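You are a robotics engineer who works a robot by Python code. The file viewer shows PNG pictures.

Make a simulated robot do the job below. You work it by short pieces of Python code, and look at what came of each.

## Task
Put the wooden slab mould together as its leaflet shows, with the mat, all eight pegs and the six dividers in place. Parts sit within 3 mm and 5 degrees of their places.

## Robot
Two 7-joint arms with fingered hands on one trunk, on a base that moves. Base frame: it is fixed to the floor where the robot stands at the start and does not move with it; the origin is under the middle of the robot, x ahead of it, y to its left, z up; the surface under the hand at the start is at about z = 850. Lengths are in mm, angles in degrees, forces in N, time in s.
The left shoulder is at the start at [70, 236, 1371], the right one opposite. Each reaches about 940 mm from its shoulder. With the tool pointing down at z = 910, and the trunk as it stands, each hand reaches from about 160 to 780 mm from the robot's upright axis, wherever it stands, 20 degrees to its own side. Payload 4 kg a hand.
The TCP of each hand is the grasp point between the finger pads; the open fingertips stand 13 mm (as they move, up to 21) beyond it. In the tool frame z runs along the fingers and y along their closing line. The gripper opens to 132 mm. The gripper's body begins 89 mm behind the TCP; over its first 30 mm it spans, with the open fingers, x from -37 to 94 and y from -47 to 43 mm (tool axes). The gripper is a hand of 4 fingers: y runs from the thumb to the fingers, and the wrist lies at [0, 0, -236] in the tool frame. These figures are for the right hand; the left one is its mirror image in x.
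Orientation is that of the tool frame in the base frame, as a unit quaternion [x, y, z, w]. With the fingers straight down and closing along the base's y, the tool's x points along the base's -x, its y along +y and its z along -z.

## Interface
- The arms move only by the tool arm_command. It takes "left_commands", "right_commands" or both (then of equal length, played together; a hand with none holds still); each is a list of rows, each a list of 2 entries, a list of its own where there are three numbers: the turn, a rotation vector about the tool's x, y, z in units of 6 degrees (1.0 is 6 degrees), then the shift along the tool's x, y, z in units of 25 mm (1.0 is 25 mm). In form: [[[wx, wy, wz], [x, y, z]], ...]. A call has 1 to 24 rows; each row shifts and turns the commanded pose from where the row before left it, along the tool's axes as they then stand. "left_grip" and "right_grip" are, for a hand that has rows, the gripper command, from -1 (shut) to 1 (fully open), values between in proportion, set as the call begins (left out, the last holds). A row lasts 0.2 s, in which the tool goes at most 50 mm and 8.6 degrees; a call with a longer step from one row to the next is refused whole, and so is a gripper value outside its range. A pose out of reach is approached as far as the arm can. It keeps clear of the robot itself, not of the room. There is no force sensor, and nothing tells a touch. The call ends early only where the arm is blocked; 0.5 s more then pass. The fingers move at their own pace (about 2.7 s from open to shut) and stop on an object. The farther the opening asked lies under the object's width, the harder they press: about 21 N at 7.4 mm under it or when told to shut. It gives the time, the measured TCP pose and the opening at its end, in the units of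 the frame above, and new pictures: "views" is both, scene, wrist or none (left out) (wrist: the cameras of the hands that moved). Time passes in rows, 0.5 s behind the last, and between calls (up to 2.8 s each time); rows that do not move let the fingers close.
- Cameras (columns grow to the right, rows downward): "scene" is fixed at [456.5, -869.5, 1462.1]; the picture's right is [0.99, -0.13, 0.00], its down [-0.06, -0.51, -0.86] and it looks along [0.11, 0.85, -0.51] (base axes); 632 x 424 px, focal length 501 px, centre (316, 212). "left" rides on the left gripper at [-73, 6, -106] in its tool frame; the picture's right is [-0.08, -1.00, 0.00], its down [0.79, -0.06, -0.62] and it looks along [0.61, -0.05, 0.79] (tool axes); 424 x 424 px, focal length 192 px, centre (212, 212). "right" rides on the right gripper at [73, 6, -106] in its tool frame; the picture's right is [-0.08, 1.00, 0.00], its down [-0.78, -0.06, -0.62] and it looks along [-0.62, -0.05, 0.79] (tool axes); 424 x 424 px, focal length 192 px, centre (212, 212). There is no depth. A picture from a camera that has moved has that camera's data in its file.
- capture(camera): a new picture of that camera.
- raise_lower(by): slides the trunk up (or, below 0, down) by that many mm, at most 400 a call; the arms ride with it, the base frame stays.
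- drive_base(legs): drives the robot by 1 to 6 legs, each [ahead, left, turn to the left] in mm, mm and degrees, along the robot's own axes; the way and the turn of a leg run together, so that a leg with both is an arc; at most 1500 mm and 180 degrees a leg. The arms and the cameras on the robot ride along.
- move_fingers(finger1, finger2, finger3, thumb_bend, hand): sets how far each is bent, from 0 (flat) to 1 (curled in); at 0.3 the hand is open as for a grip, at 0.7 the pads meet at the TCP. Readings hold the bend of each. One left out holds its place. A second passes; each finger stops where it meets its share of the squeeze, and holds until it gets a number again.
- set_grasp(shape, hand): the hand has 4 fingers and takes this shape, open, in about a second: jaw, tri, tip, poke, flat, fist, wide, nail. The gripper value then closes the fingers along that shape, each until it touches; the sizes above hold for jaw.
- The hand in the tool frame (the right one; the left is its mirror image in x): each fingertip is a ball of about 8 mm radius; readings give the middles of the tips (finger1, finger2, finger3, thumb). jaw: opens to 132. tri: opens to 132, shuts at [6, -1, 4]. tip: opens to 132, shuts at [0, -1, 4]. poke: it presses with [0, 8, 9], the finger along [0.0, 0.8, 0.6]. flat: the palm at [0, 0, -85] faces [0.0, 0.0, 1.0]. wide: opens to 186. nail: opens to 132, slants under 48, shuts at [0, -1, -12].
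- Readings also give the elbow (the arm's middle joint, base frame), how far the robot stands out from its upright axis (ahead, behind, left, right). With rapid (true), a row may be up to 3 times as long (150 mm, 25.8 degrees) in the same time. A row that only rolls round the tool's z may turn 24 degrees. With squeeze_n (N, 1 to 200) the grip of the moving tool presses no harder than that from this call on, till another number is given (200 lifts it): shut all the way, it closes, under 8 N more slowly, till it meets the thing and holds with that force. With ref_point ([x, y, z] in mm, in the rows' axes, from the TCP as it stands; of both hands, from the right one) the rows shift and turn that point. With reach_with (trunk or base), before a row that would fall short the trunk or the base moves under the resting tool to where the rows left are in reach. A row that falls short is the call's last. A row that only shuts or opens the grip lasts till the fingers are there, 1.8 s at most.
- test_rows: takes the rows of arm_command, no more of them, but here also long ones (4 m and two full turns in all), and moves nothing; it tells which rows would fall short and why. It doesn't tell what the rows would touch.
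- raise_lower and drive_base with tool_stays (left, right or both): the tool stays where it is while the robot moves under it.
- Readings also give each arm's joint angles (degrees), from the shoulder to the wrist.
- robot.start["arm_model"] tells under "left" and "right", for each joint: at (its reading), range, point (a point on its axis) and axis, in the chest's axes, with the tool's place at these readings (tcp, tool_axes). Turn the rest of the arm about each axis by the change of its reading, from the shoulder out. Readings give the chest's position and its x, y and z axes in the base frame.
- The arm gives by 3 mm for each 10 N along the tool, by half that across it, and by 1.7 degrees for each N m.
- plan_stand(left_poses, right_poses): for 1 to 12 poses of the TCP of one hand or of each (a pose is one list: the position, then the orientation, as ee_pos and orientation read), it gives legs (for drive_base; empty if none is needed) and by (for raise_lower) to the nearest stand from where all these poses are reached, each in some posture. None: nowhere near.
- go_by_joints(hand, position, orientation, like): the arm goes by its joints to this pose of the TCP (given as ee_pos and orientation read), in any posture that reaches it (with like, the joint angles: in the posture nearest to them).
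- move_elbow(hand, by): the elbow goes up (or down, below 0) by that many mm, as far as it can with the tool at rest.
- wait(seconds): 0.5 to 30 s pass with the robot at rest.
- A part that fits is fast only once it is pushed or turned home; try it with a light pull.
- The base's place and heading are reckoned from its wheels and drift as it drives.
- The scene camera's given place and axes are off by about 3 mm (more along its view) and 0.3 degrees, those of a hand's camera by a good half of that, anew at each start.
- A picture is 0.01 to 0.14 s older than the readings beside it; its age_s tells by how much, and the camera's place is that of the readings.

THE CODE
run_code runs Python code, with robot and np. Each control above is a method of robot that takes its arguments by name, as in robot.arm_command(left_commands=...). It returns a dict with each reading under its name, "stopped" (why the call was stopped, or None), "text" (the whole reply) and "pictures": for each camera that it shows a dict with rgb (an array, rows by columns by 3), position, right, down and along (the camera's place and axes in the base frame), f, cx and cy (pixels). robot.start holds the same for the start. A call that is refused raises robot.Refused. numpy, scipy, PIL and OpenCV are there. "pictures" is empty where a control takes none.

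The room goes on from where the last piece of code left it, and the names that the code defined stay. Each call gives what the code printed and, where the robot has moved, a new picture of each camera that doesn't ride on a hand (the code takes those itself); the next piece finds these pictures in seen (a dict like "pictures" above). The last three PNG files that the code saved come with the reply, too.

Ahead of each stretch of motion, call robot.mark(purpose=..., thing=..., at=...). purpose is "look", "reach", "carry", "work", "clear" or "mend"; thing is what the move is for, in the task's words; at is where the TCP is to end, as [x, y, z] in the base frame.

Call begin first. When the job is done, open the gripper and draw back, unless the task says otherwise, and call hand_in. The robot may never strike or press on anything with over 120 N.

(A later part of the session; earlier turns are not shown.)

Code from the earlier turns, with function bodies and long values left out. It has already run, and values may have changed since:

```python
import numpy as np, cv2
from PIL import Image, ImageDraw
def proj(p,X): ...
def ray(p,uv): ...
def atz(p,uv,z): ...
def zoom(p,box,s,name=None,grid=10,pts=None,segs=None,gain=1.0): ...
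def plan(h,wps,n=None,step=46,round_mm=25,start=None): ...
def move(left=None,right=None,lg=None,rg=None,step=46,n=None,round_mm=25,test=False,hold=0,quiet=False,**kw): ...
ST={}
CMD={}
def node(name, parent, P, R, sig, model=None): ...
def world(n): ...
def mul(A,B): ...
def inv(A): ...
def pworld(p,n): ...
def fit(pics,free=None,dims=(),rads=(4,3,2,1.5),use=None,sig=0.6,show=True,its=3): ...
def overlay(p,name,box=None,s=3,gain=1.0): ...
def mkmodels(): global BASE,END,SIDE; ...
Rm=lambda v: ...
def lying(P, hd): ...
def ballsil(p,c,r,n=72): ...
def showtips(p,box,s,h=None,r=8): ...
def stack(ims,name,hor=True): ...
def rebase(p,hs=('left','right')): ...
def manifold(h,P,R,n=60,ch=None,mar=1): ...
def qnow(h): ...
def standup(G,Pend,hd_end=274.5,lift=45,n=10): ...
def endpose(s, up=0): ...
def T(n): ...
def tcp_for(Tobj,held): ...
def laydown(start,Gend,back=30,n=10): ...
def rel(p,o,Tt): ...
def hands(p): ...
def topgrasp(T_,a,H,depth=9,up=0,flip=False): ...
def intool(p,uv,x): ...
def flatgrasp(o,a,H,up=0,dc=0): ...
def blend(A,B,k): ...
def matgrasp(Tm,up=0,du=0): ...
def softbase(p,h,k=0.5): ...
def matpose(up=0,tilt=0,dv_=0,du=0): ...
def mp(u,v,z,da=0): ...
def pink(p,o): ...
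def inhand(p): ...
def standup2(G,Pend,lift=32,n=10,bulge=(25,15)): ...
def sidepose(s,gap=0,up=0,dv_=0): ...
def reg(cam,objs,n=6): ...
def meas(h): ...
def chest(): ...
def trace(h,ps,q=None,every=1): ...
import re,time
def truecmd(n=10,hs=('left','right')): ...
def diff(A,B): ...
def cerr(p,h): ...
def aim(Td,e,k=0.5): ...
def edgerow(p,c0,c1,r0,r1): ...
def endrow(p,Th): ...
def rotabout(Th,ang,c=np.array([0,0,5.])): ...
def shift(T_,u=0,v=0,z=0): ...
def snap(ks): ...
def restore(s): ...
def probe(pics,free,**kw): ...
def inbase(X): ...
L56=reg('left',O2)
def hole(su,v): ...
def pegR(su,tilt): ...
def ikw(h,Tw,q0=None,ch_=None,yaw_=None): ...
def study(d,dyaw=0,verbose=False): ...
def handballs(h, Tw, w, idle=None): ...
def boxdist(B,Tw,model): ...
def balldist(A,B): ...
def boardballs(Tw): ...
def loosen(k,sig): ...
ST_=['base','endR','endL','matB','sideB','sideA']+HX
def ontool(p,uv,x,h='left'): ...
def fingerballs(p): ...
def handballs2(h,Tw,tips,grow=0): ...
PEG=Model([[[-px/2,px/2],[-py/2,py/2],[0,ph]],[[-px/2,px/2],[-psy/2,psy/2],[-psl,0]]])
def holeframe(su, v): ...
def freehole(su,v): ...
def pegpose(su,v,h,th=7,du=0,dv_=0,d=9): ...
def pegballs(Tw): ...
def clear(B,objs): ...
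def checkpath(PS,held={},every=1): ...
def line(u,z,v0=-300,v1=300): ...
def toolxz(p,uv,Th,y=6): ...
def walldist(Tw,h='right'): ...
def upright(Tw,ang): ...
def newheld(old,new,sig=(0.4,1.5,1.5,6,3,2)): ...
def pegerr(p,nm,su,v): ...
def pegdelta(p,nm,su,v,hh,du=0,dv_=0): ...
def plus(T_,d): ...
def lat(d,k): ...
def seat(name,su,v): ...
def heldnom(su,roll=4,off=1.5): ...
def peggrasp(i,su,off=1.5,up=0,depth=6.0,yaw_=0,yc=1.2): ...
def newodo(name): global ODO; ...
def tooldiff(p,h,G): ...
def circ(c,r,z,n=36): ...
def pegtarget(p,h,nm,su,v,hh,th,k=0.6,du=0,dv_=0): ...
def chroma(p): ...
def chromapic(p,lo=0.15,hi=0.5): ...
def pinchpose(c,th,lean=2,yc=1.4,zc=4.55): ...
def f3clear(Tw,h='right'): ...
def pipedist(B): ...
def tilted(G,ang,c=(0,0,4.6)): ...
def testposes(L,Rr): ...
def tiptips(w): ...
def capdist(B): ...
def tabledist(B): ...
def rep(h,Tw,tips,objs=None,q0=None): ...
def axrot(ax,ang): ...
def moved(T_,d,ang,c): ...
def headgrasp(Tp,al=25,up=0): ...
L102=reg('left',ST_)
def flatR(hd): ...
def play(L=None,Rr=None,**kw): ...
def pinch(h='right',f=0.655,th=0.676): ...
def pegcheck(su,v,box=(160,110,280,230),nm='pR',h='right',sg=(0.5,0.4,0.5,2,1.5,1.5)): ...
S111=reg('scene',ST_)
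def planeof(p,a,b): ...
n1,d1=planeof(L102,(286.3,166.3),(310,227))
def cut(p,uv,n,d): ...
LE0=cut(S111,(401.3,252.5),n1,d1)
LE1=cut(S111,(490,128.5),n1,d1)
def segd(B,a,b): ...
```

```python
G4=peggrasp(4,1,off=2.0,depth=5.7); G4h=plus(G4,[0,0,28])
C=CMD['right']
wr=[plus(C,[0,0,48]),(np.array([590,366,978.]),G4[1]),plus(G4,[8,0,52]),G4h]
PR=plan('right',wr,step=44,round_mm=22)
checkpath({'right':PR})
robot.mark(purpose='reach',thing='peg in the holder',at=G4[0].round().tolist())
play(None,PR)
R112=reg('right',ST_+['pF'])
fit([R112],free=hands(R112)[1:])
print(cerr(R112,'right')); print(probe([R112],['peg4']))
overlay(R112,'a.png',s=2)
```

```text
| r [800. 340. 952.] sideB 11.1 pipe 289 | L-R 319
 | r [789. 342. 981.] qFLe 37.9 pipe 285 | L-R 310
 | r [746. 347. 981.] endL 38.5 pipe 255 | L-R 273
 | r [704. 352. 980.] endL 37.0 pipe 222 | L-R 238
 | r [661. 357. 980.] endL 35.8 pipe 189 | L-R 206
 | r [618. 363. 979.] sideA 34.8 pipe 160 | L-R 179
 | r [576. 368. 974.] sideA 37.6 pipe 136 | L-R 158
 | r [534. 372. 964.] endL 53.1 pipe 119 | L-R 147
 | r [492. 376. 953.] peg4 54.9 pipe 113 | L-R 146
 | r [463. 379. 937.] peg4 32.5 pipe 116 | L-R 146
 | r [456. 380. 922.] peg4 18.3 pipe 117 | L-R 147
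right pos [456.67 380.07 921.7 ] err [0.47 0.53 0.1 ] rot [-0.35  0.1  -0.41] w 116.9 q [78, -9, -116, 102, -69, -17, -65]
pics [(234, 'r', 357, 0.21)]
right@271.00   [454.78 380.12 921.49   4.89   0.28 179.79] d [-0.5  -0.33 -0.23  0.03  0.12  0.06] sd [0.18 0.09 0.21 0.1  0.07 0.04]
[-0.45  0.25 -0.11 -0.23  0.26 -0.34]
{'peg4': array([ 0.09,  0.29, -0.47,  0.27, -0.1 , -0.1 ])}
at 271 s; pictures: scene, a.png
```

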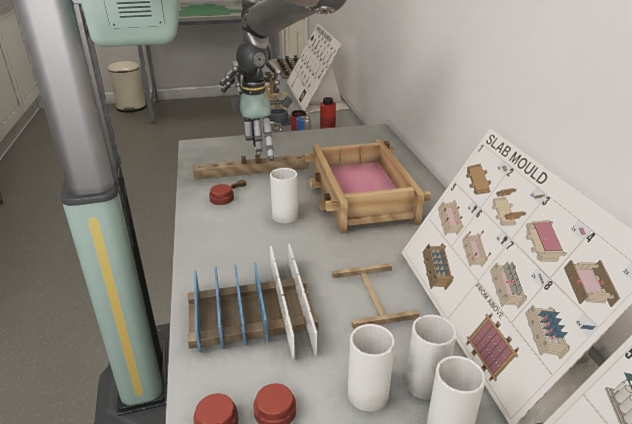

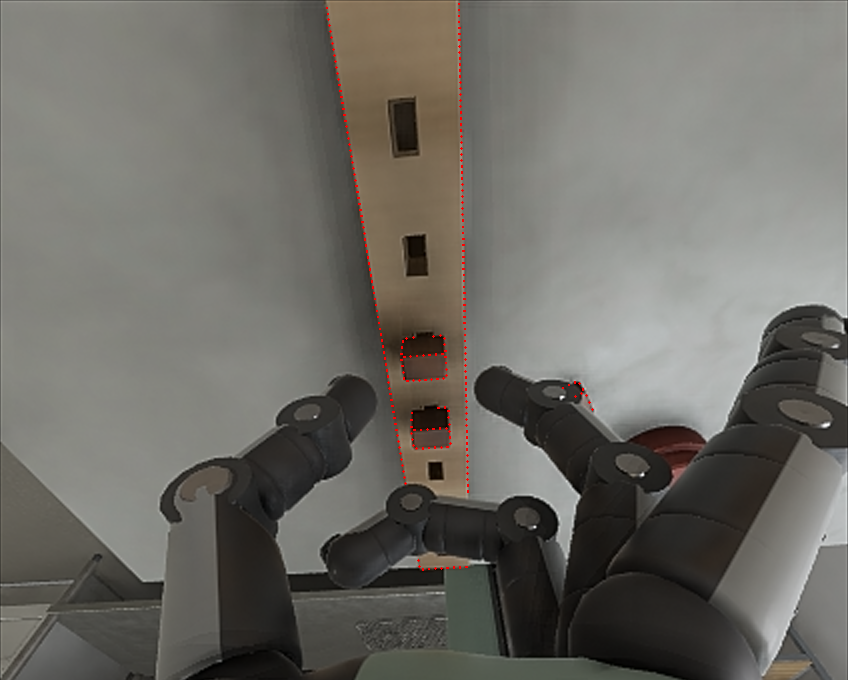

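```python
def takepeg(i,Gi,phover,at,thing,tol=(1.3,1.6,1.6)):
    G=aim(Gi,cerr(phover,'right'),0.6)
    move(right=[plus(G,[0,0,13]),G],step=16,round_mm=8)
    p=reg('right',ST_); fit([p],free=hands(p)[1:],show=False); fit([p],free=hands(p)[1:]+['peg%d'%i],show=False)
    D0=mul(inv(pworld(p,'right')),world('peg%d'%i)); e=diff(pworld(p,'right'),Gi); print('off',e,'peg in tool',D0[0])
    overlay(p,'b.png',box=(140,130,300,260),s=4)
    if np.any(np.abs(e[:3])>tol): print('not pinched'); return p,None
    return p,liftpeg(i,D0,at,thing)
def liftpeg(i,D0,at,thing):
    pinch(); ST_.remove('peg%d'%i)
    robot.mark(purpose='carry',thing=thing,at=at)
    move(right=[plus(CMD['right'],[0,0,22]),plus(CMD['right'],[0,0,45])],n=4,round_mm=0)
    print(ST['right_bend'],ST['right_fingertips'])
    node('pR','right',D0[0],D0[1],[1.0,1.5,1.0,8,2,3],PEG)
    q=reg('right',ST_+['pR']); fit([q],free=hands(q)[1:],show=False); fit([q],free=['pR'],rads=(4,3,2,1.5,1.2))
    overlay(q,'a.png',box=(170,130,270,230),s=8); return q
R113,R114=takepeg(4,G4,R112,[818,83,934],'peg into the far-right end-board tenon')
```

```text
right pos [455.37 379.47 893.3 ] err [-1.11  0.08 -0.36] rot [-0.13  0.04 -0.04] w 116.9 q [75, -9, -119, 98, -66, -19, -68]
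off [-0.32  0.78 -0.24  0.06 -0.13  0.29] peg in tool [-0.93  1.87 14.54]
[0.0, 0.64, 1.0, 0.68] [[22.4, 102.8, -13.6], [-0.9, 16.9, 6.4], [-23.1, -22.0, -43.8], [-0.2, -15.2, 2.9]]
right pos [456.07 381.87 940.4 ] err [-0.4   2.48  1.74] rot [-0.13  0.04 -0.04] w 106.6 q [79, -9, -114, 104, -71, -16, -64]
[0.0, 0.64, 1.0, 0.68] [[22.4, 102.8, -13.6], [-0.9, 16.9, 6.4], [-23.1, -22.0, -43.8], [-0.2, -15.2, 2.9]]
pics [(236, 'r', 278, 0.14)]
pR             [  -1.39    2.31   14.56    0.35   -0.44 -179.97] d [-0.46  0.45  0.02 -0.05 -0.22 -0.34] sd [0.46 0.12 0.76 0.4  0.71 1.01]
at 274 s; pictures: scene, b.png, a.png
```

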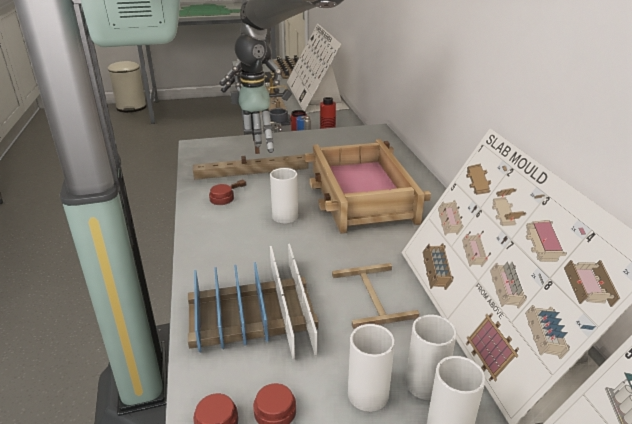

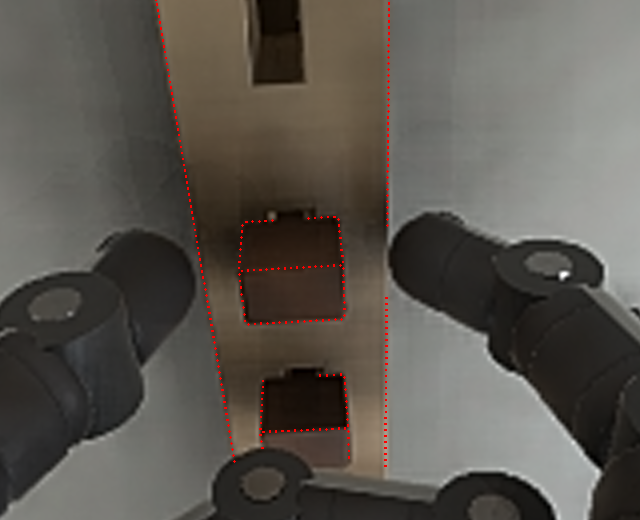

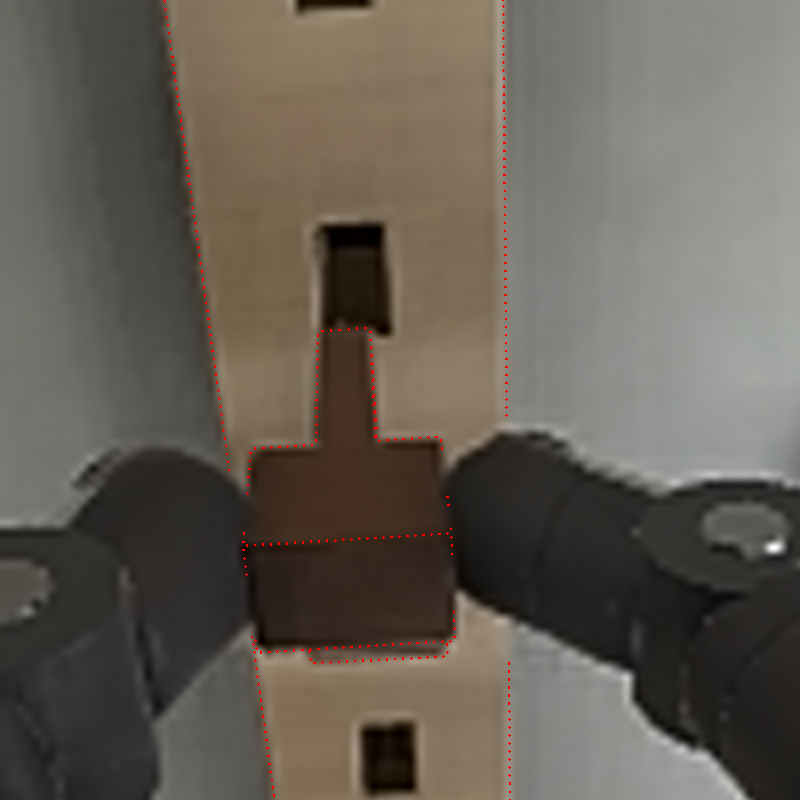

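```python
Tt=tcp_for(pegpose(1,-128,7,th=0.7,du=1.5),'pR'); print(Tt[0])
C=CMD['right']
wr=[(C[0]+[45,-35,52],blend(C,Tt,0.2)[1]),(np.r_[Tt[0][:2],991]+[2,0,0],Tt[1])]
PR=plan('right',wr,step=40,round_mm=18)+[plus(Tt,[2,0,18]),plus(Tt,[0.5,0,6]),Tt]
checkpath({'right':PR},held={'right':'pR'}); print([round(walldist(P_)) for P_ in PR]); print([round(segd(handballs2('right',P_,ST['right_fingertips']),LE0,LE1)) for P_ in PR])
testposes(None,PR)
```

```text
[819.57  83.54 960.6 ]
 | r [466. 372. 949.] holder 56.8 pipe 108 peg: holder 33.0 pipe 209 | L-R 158
 | r [484. 358. 971.] holder 80.1 pipe 96 peg: holder 54.7 pipe 192 | L-R 171
 | r [510. 338. 990.] endL 87.4 pipe 87 peg: endL 74.1 pipe 171 | L-R 189
 | r [540. 313. 991.] endL 71.8 pipe 79 peg: endL 51.0 pipe 149 | L-R 214
 | r [571. 288. 991.] sideA 57.2 pipe 83 peg: sideA 39.8 pipe 133 | L-R 242
 | r [602. 263. 991.] sideA 47.1 pipe 99 peg: sideA 23.6 pipe 126 | L-R 273
 | r [632. 238. 991.] sideA 47.1 pipe 110 peg: sideA 23.3 pipe 128 | L-R 305
 | r [663. 213. 991.] sideA 57.3 pipe 122 peg: sideA 38.4 pipe 138 | L-R 340
 | r [693. 188. 991.] endR 66.8 pipe 141 peg: sideA 63.2 pipe 156 | L-R 375
 | r [724. 163. 991.] endR 66.9 pipe 165 peg: sideB 66.5 pipe 180 | L-R 410
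 | r [754. 138. 991.] endR 58.3 pipe 192 peg: sideB 41.3 pipe 208 | L-R 447
 | r [785. 113. 991.] sideB 47.7 pipe 221 peg: sideB 24.3 pipe 238 | L-R 484
 | r [809.  93. 991.] sideB 46.9 pipe 246 peg: sideB 23.4 pipe 264 | L-R 514
 | r [822.  84. 991.] sideB 48.0 pipe 259 peg: sideB 24.4 pipe 278 | L-R 529
 | r [822.  84. 979.] sideB 35.9 pipe 256 peg: sideB 12.9 pipe 277 | L-R 528
 | r [820.  84. 967.] sideB 23.9 pipe 253 peg: sideB 3.3 pipe 276 | L-R 527
 | r [820.  84. 961.] sideB 18.1 pipe 251 peg: sideB 2.6 pipe 275 | L-R 527
[353, 336, 311, 283, 255, 226, 198, 170, 141, 113, 84, 56, 33, 22, 22, 24, 24]
[410, 394, 370, 333, 297, 260, 224, 188, 152, 117, 82, 50, 32, 28, 33, 37, 39]
every row is in reach
at 274 s; pictures: scene
```

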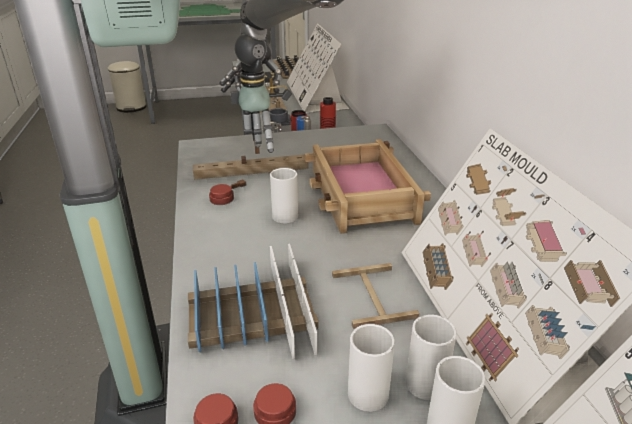

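```python
play(None,PR)
print(ST['right_bend'],ST['right_fingertips'])
R115=pegcheck(1,-128,sg=(0.6,0.7,0.6,3,1.5,2))
```

```text
right pos [820.21  81.86 961.3 ] err [ 0.65 -1.68  0.7 ] rot [-0.34  0.03 -0.14] w 106.6 q [91, 30, -123, 74, -59, 10, -129]
[0.0, 0.65, 1.0, 0.68] [[22.4, 102.8, -13.6], [-0.9, 16.9, 6.4], [-23.1, -22.0, -43.8], [-0.2, -15.2, 2.9]]
in hand [-1.38  2.35 14.77] cerr [ 0.01 -1.7   0.06 -0.36 -0.03 -0.21]
pR tip [102.93  -2.11   6.87] axis meets top at u 102.98 v -2.19 free 94.51..107.45 -> centre 100.98 lean u -0.5 v 0.7 yaw -0.1
at 278 s; pictures: scene, a.png
```

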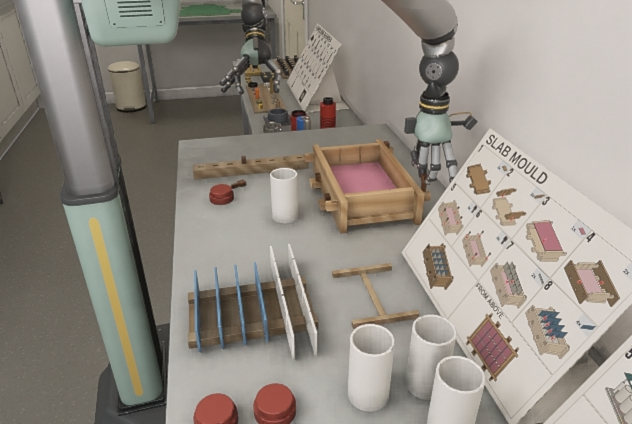

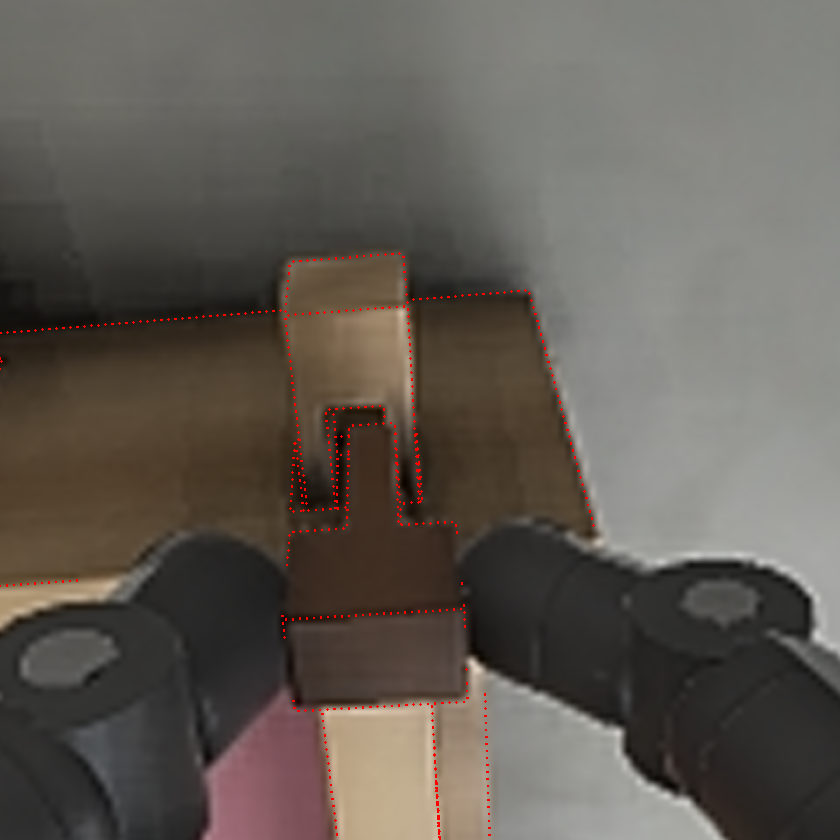

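```python
Tt=pegtarget(R115,'right','pR',1,-128,2,0.3,k=0.75)
move(right=[Tt],n=2)
R116=pegcheck(1,-128)
```

```text
right pos [818.42  85.46 956.3 ] err [0.39 0.8  0.55] rot [-0.33 -0.06 -0.06] w 106.6 q [90, 30, -123, 73, -58, 11, -130]
in hand [-1.29  2.45 14.95] cerr [ 0.02 -0.24  0.05 -0.27 -0.05 -0.21]
pR tip [101.77   0.72   1.82] axis meets top at u 101.81 v 0.71 free 94.51..107.45 -> centre 100.98 lean u -1.2 v 0.5 yaw 0.4
at 279 s; pictures: scene, a.png
```

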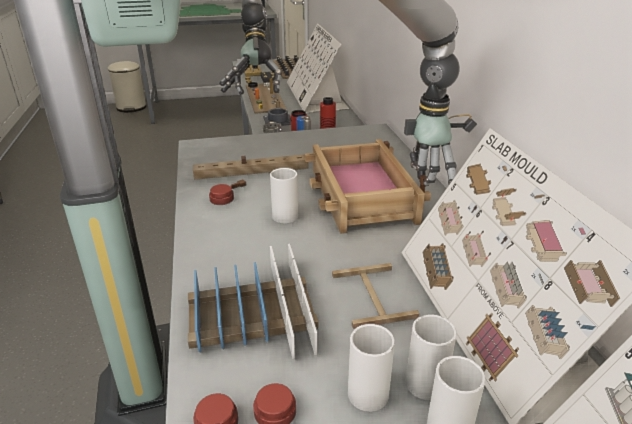

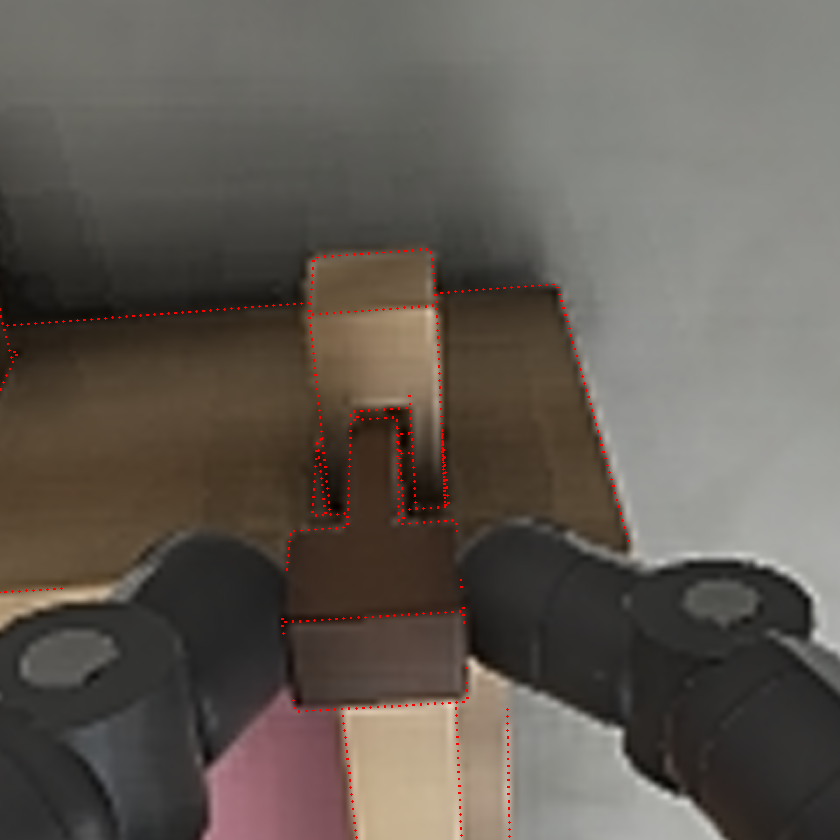

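```python
d=pegdelta(R116,'pR',1,-128,-2.0,du=0.1); print(d)
move(right=[plus(CMD['right'],[d[0],d[1],-1.0]),plus(CMD['right'],d)],n=2,round_mm=0)
R117=pegcheck(1,-128)
```

```text
[-0.6  -0.78 -3.82]
right pos [817.21  83.56 952.1 ] err [-0.21 -0.32  0.17] rot [-0.33 -0.06 -0.06] w 106.6 q [90, 30, -123, 73, -58, 10, -130]
in hand [-1.15  2.53 15.13] cerr [-0.13 -1.18  0.58 -0.29  0.09 -0.2 ]
pR tip [101.51  -1.09  -1.63] axis meets top at u 101.44 v -1.07 free 94.51..107.45 -> centre 100.98 lean u -2.4 v 0.7 yaw 0.3
at 280 s; pictures: scene, a.png
```

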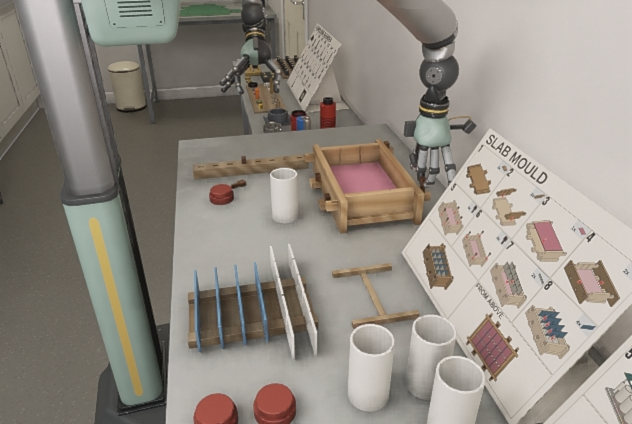

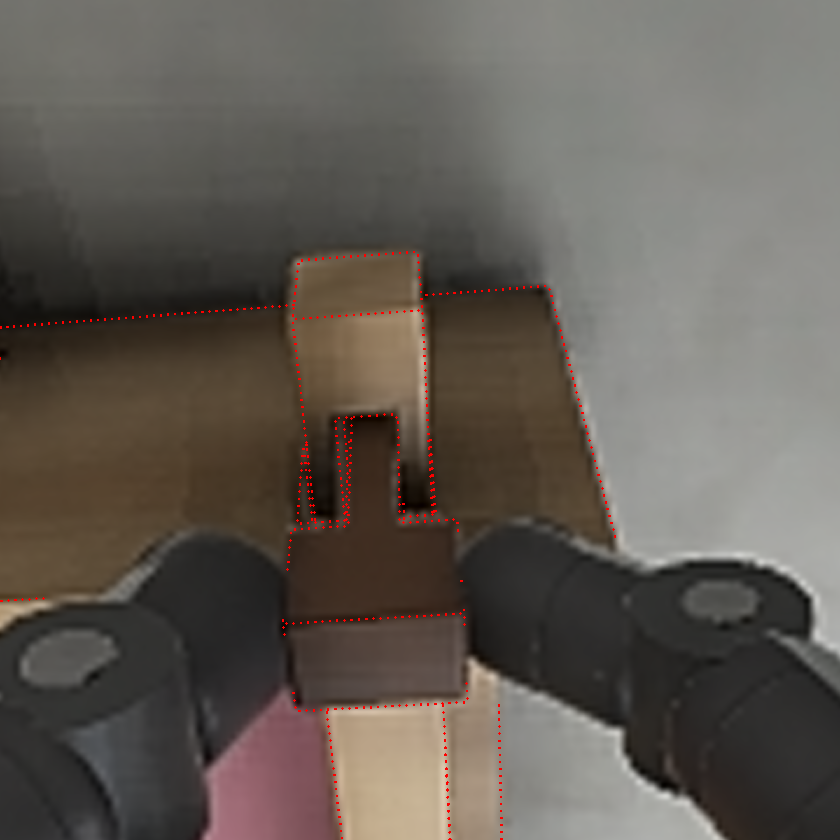

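```python
robot.mark(purpose='work',thing='peg: push home in the far-right end-board tenon',at=[818,84,934])
move(right=[shift(CMD['right'],v=0.7,z=-0.5),shift(CMD['right'],v=0.7,z=-4.5)],n=2,round_mm=0)
R118=pegcheck(1,-128,sg=(0.3,0.4,0.4,2,0.5,1.5))
def side(ps,box=(185,160,245,220),s=7,name='b.png'):
    ims=[Image.fromarray(np.clip(np.array(p['rgb'],float)*1.5,0,255).astype('uint8')).crop(box).resize(((box[2]-box[0])*s,(box[3]-box[1])*s),Image.BICUBIC) for p in ps]; stack(ims,name)
side([R116,R117,R118])
```

```text
right pos [817.02  84.06 948.5 ] err [-0.35 -0.52  1.07] rot [-0.33 -0.06 -0.06] w 106.6 q [90, 30, -123, 72, -58, 10, -130]
in hand [-1.06  2.26 15.24] cerr [-0.34 -0.38  1.72 -0.29  0.08 -0.21]
pR tip [101.54   1.29  -5.11] axis meets top at u 101.30 v 1.22 free 94.51..107.45 -> centre 100.98 lean u -2.6 v -0.8 yaw 0.0
at 280 s; pictures: scene, a.png, b.png
```

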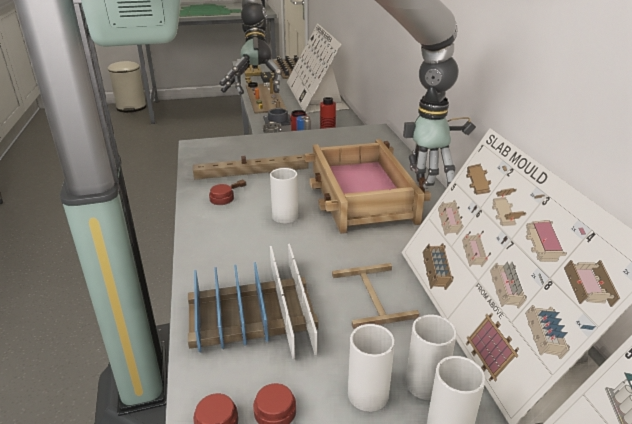

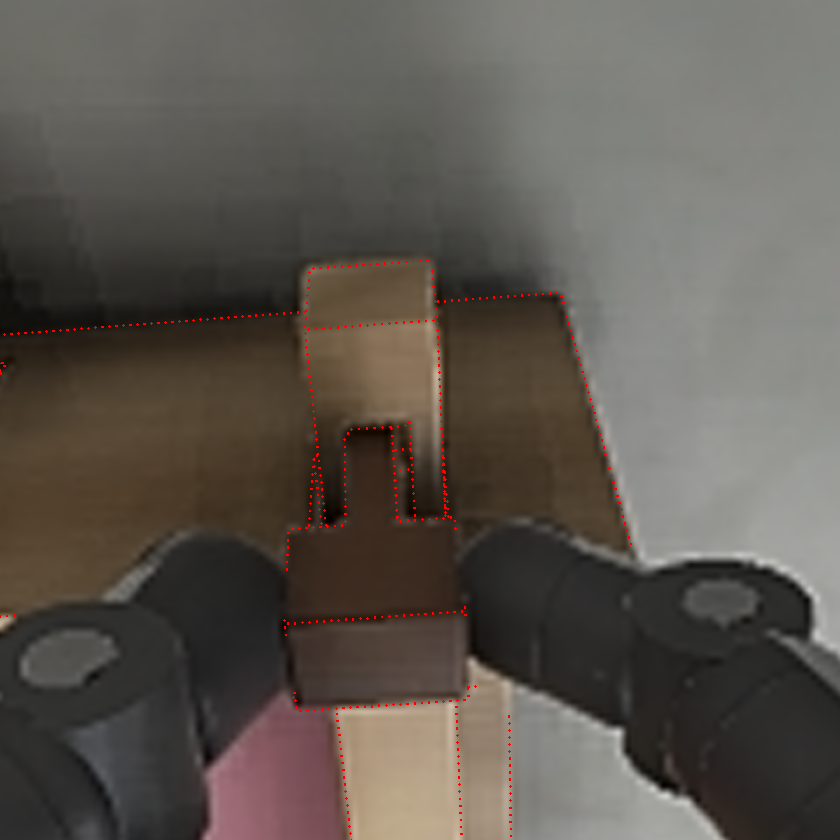

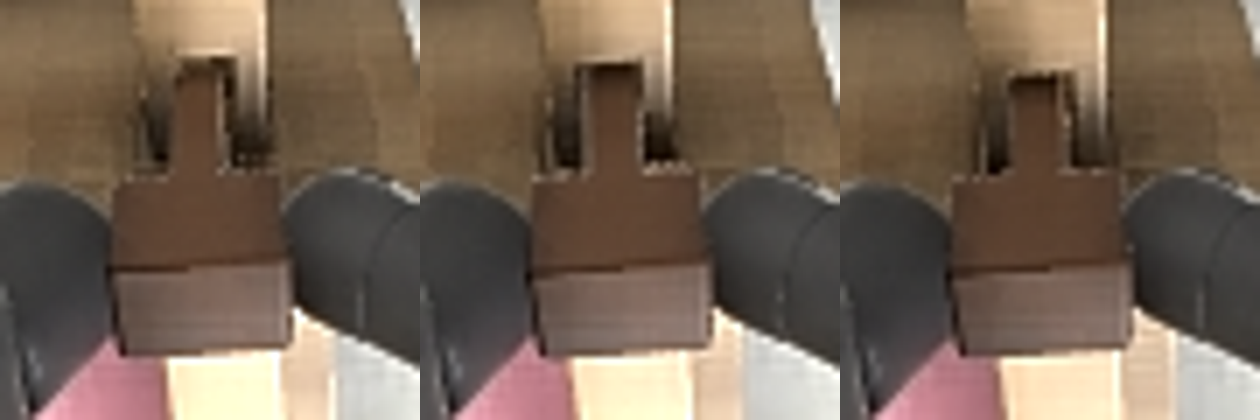

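```python
move(right=[shift(CMD['right'],u=0.3,v=-0.3,z=-7),shift(CMD['right'],u=0.8,v=-0.3,z=-13.5)],n=4,round_mm=0)
R119=pegcheck(1,-128,sg=(0.3,0.4,0.4,2,0.5,1.5))
side([R117,R118,R119]); print(ST['right_fingertips'])
```

```text
right pos [818.51  83.36 935.8 ] err [ 0.33 -0.98  1.87] rot [-0.33 -0.06 -0.06] w 106.8 q [88, 29, -124, 70, -57, 10, -130]
in hand [-1.02  2.32 15.31] cerr [-0.07 -1.02  1.84 -0.25  0.05 -0.25]
pR tip [102.67   0.37 -18.55] axis meets top at u 101.77 v 0.05 free 94.51..107.45 -> centre 100.98 lean u -2.8 v -1.0 yaw -0.2
[[22.4, 102.8, -13.6], [0.4, 18.2, 6.9], [-23.1, -22.0, -43.8], [-0.2, -15.2, 2.9]]
at 282 s; pictures: scene, a.png, b.png
```

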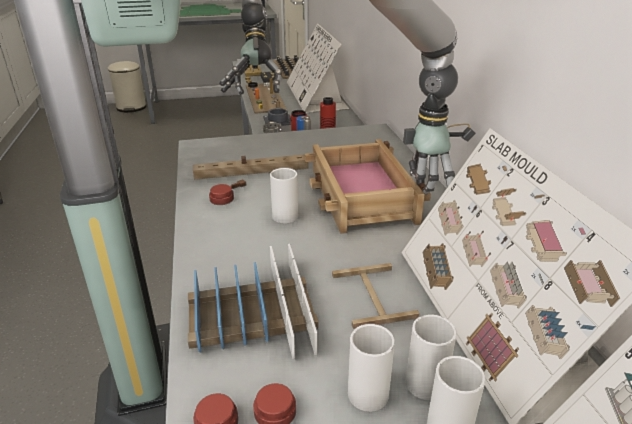

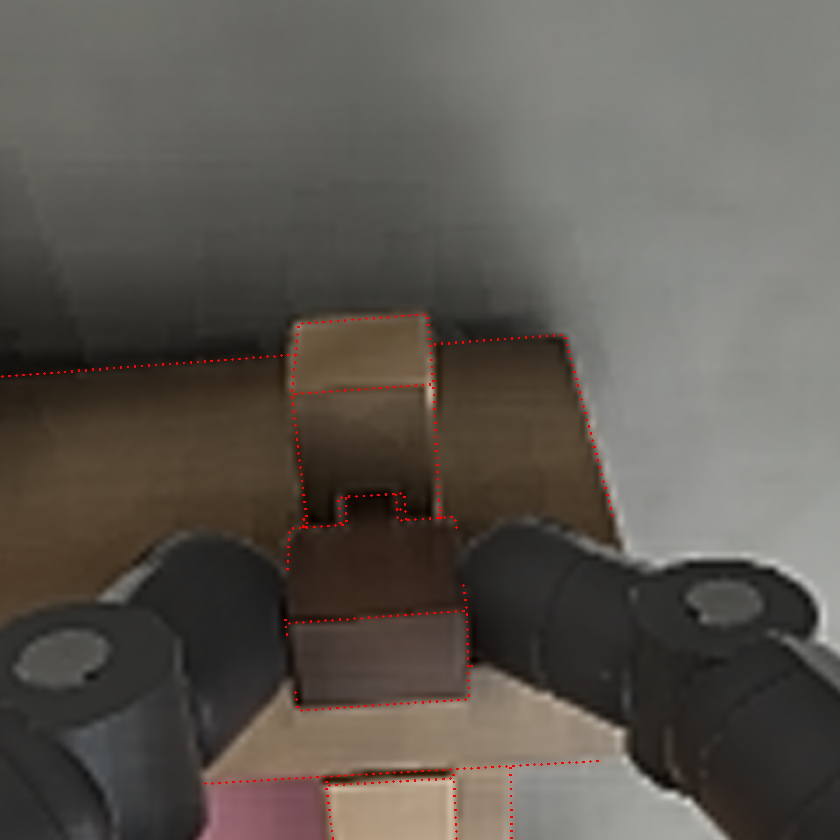

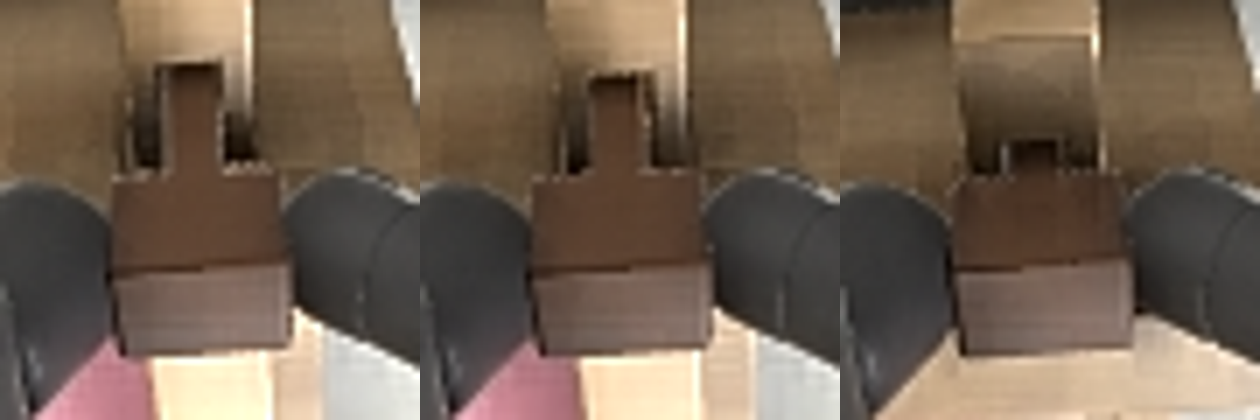

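```python
robot.mark(purpose='clear',thing='peg in the far-right end-board tenon',at=[818,84,985])
pinch(f=0.59,th=0.61)
def seatcheck(name,su,v,h='right',box=(160,110,280,230)):
    if name not in ST_: seat(name,su,v)
    p=reg(h,ST_); fit([p],free=[p['alias'][h]],show=False)
    loosen(name,[1,0.6,2,2,3,4]); fit([p],free=[name],rads=(3,2,1.5,1.2))
    print(mul(inv(holeframe(su,v)),world(name))[0]); overlay(p,'a.png',box=box,s=7); return p
R120=seatcheck('qFRe',1,-128)
```

```text
[0.0, 0.6, 1.0, 0.61] [[22.4, 102.8, -13.6], [0.5, 25.6, 5.9], [-23.1, -22.0, -43.8], [0.7, -31.1, 6.3]]
pics [(242, 'r', 893, 0.24)]
qFRe           [100.59   0.04  43.69   0.25  -1.78   0.4 ] d [-0.39  0.04 -0.78  0.4  -1.78  0.25] sd [0.7  0.3  0.87 1.19 1.24 1.38]
[100.59   0.04  -0.78]
at 283 s; pictures: scene, a.png
```

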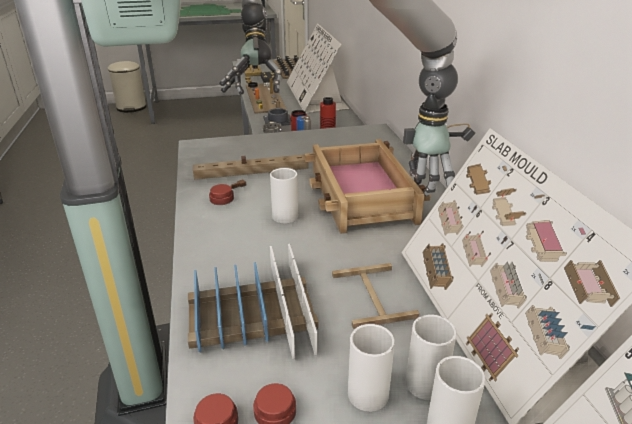

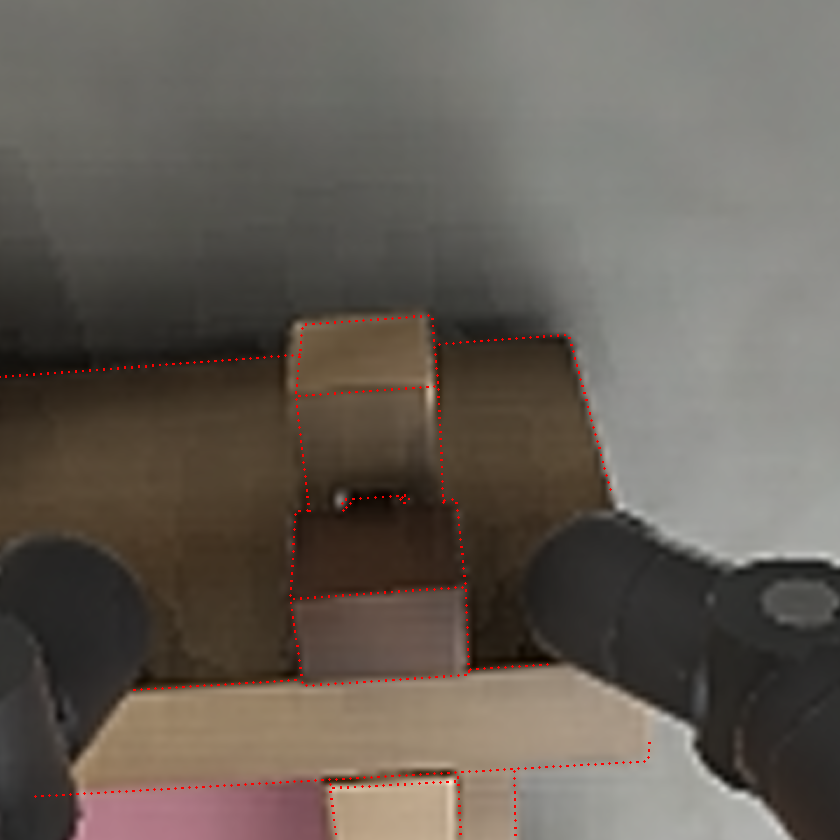

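```python
G3=peggrasp(3,-1,off=1.4,depth=5.7); G3h=plus(G3,[0,0,28])
C=CMD['right']
wr=[plus(C,[0,0,50]),(np.array([590,262,982.]),G3[1]),plus(G3,[8,-5,52]),G3h]
PR=plan('right',wr,step=45,round_mm=20)
checkpath({'right':PR})
robot.mark(purpose='reach',thing='peg in the holder',at=G3[0].round().tolist())
play(None,PR)
R121=reg('right',ST_+['pF'])
fit([R121],free=hands(R121)[1:])
print(cerr(R121,'right')); print(probe([R121],['peg3']))
overlay(R121,'a.png',s=2)
```

```text
| r [818.  84. 951.] sideB 8.3 pipe 249 | L-R 519
 | r [813.  88. 982.] sideB 37.1 pipe 248 | L-R 513
 | r [780. 114. 984.] endR 39.8 pipe 215 | L-R 474
 | r [747. 139. 983.] endR 48.3 pipe 183 | L-R 435
 | r [715. 165. 983.] endR 58.2 pipe 155 | L-R 397
 | r [682. 191. 983.] endR 58.6 pipe 128 | L-R 360
 | r [649. 216. 982.] sideA 42.7 pipe 108 | L-R 323
 | r [616. 242. 982.] sideA 36.9 pipe 98 | L-R 288
 | r [583. 267. 980.] sideA 41.5 pipe 80 | L-R 255
 | r [548. 289. 973.] endL 50.3 pipe 61 | L-R 228
 | r [514. 312. 965.] endL 70.3 pipe 57 | L-R 204
 | r [480. 334. 958.] holder 64.1 pipe 70 | L-R 187
 | r [445. 356. 950.] peg3 45.3 pipe 96 | L-R 161
 | r [421. 372. 937.] peg3 31.8 pipe 118 | L-R 145
 | r [415. 376. 922.] peg3 18.5 pipe 124 | L-R 145
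right pos [414.57 376.01 922.3 ] err [-0.64  0.17  0.7 ] rot [-0.24  0.33  0.04] w 122.1 q [77, -12, -117, 106, -70, -19, -58]
pics [(243, 'r', 340, 0.18)]
right@286.30   [413.72 376.49 921.96   5.26   0.27 179.78] d [ 0.14  0.37 -0.23  0.03  0.05  0.06] sd [0.18 0.09 0.22 0.09 0.1  0.04]
[-0.52  0.36  0.37 -0.24  0.24  0.03]
{'peg3': array([-0.09,  0.29, -0.21,  0.41, -1.47,  0.07])}
at 286 s; pictures: scene, a.png
```

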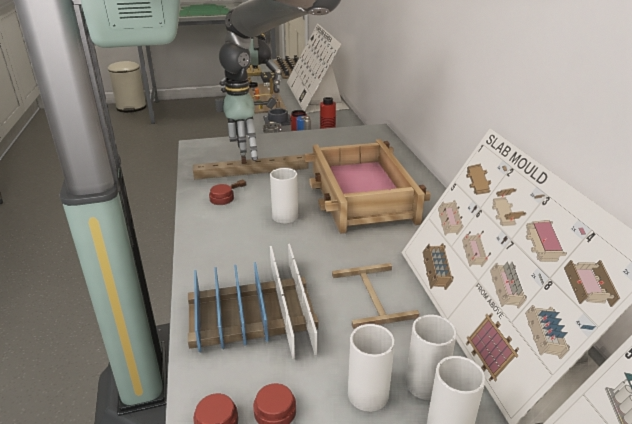

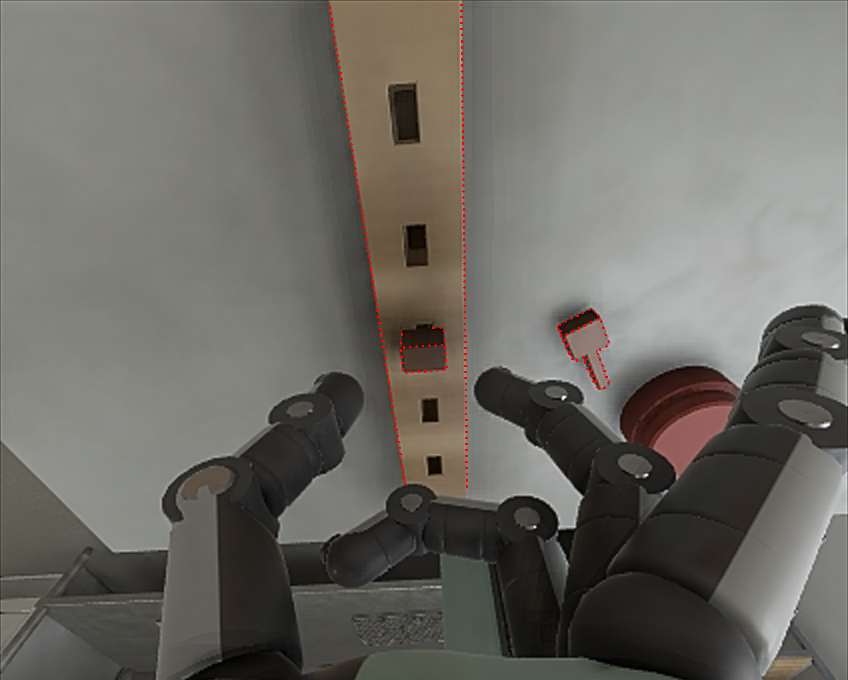

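```python
loosen('pF',[2,2,0.05,0.2,0.2,4]); fit([R121],free=['pF'],rads=(2,1.5,1.2)); print(world('pF')); loosen('pF',[1,1,0.05,0.2,0.2,2])
R122,R123=takepeg(3,G3,R121,[613,68,934],'peg into the near-right end-board tenon')
```

```text
pics [(243, 'r', 339, 0.16)]
pF             [ 402.79  292.45  856.   -118.07  -89.99  -29.17] d [ 0.22 -0.3   0.    0.01 -0.01  0.84] sd [0.14 0.14 0.05 0.2  0.2  0.58]
(array([402.79, 292.45, 856.  ]), array([[-0.  ,  0.54,  0.84],
       [-0.  , -0.84,  0.54],
       [ 1.  , -0.  ,  0.  ]]))
right pos [415.97 375.71 895.1 ] err [0.44 0.09 1.72] rot [-0.15  0.15 -0.05] w 122.1 q [74, -12, -120, 102, -67, -21, -61]
off [ 0.1   0.25  1.09  0.01 -0.01 -0.06] peg in tool [ 1.47  1.12 15.99]
[0.0, 0.64, 1.0, 0.68] [[22.4, 102.8, -13.6], [-0.4, 16.3, 5.7], [-23.1, -22.0, -43.8], [0.5, -14.3, 4.7]]
right pos [415.47 375.31 939.  ] err [-0.06 -0.31  0.62] rot [-0.03  0.15 -0.05] w 106.5 q [78, -12, -115, 108, -72, -18, -56]
[0.0, 0.65, 1.0, 0.67] [[22.4, 102.8, -13.6], [0.6, 17.3, 5.4], [-23.1, -22.0, -43.8], [0.2, -14.5, 3.5]]
pics [(245, 'r', 274, 0.14)]
pR             [   1.24    1.76   15.51   -0.14    0.06 -177.83] d [-0.23  0.64 -0.48  2.04  0.04 -0.05] sd [0.44 0.16 0.71 0.63 0.8  1.25]
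at 290 s; pictures: scene, b.png, a.png
```

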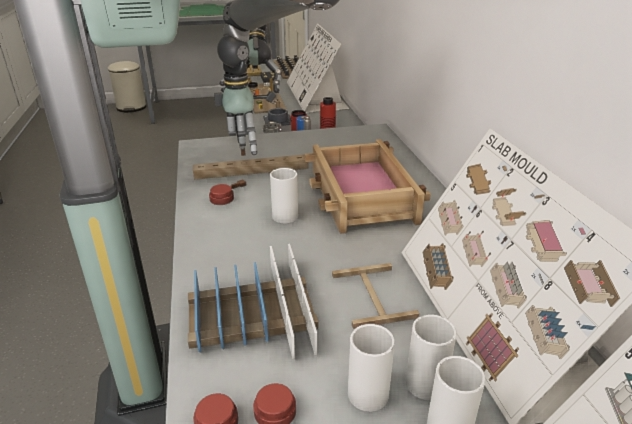

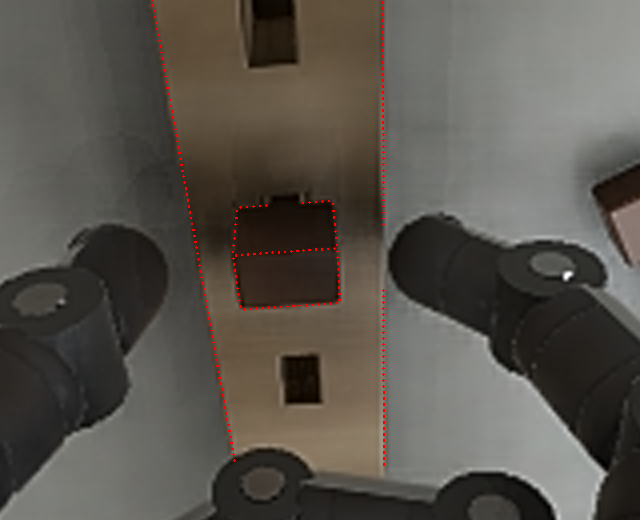

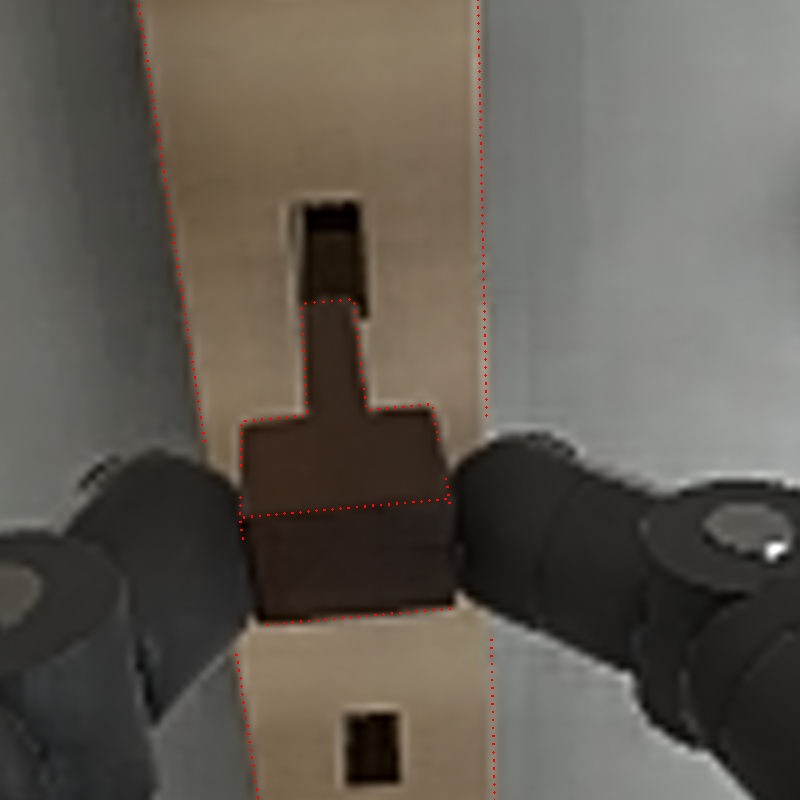

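```python
Tt=tcp_for(pegpose(-1,-128,7,th=0.7,du=-1.5),'pR'); print(Tt[0])
C=CMD['right']
wr=[(C[0]+[50,-35,50],blend(C,Tt,0.3)[1]),(np.array([592,215,996.]),Tt[1]),(np.r_[Tt[0][:2],991]+[-2,0,0],Tt[1])]
PR=plan('right',wr,step=40,round_mm=30)+[plus(Tt,[-2,0,18]),plus(Tt,[-0.5,0,6]),Tt]
checkpath({'right':PR},held={'right':'pR'})
testposes(None,PR)
```

```text
[611.99  69.08 961.6 ]
 | r [425. 369. 948.] holder 56.7 pipe 114 peg: holder 30.9 pipe 216 | L-R 156
 | r [445. 355. 968.] holder 76.5 pipe 97 peg: holder 50.8 pipe 197 | L-R 170
 | r [471. 335. 987.] holder 96.4 pipe 80 peg: holder 75.1 pipe 172 | L-R 195
 | r [498. 308. 990.] endL 97.5 pipe 61 peg: endL 82.3 pipe 143 | L-R 218
 | r [526. 281. 992.] endL 82.5 pipe 53 peg: endL 68.6 pipe 117 | L-R 243
 | r [553. 254. 994.] sideA 72.5 pipe 59 peg: sideA 55.6 pipe 97 | L-R 272
 | r [580. 226. 995.] sideA 59.5 pipe 75 peg: sideA 36.9 pipe 86 | L-R 302
 | r [595. 191. 995.] sideA 54.9 pipe 67 peg: sideA 30.0 pipe 72 | L-R 339
 | r [600. 153. 994.] sideA 53.1 pipe 59 peg: sideA 28.0 pipe 59 | L-R 377
 | r [604. 115. 993.] sideA 51.5 pipe 59 peg: sideA 26.1 pipe 61 | L-R 416
 | r [608.  84. 992.] sideA 50.2 pipe 66 peg: sideA 24.7 pipe 73 | L-R 446
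 | r [610.  69. 991.] sideA 49.5 pipe 71 peg: sideA 23.9 pipe 82 | L-R 462
 | r [610.  69. 980.] sideA 38.4 pipe 67 peg: sideA 13.3 pipe 80 | L-R 461
 | r [611.  69. 968.] sideA 26.4 pipe 63 peg: sideA 3.7 pipe 81 | L-R 461
 | r [612.  69. 962.] sideA 20.6 pipe 60 peg: sideA 2.9 pipe 81 | L-R 462
every row is in reach
at 290 s; pictures: scene
```

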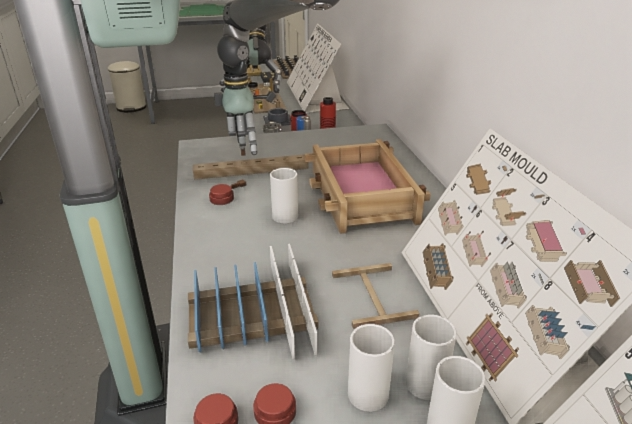

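```python
play(None,PR)
print(ST['right_bend'],ST['right_fingertips'])
R124=pegcheck(-1,-128,sg=(0.4,0.7,0.4,3,0.7,2))
```

```text
right pos [614.4   68.03 962.8 ] err [ 2.41 -1.05  1.2 ] rot [-0.3   0.21 -0.34] w 106.5 q [92, 46, -125, 120, -62, -16, -105]
[0.0, 0.65, 1.0, 0.67] [[22.4, 102.8, -13.6], [0.6, 17.3, 5.4], [-23.1, -22.0, -43.8], [0.2, -14.5, 3.5]]
in hand [ 1.34  1.77 15.55] cerr [ 2.01 -0.8   1.51 -0.32  0.27 -0.29]
pR tip [-100.3    -1.1     8.48] axis meets top at u 100.26 v -1.13 free 93.56..107.45 -> centre 100.51 lean u -0.3 v 0.2 yaw -0.3
at 293 s; pictures: scene, a.png
```

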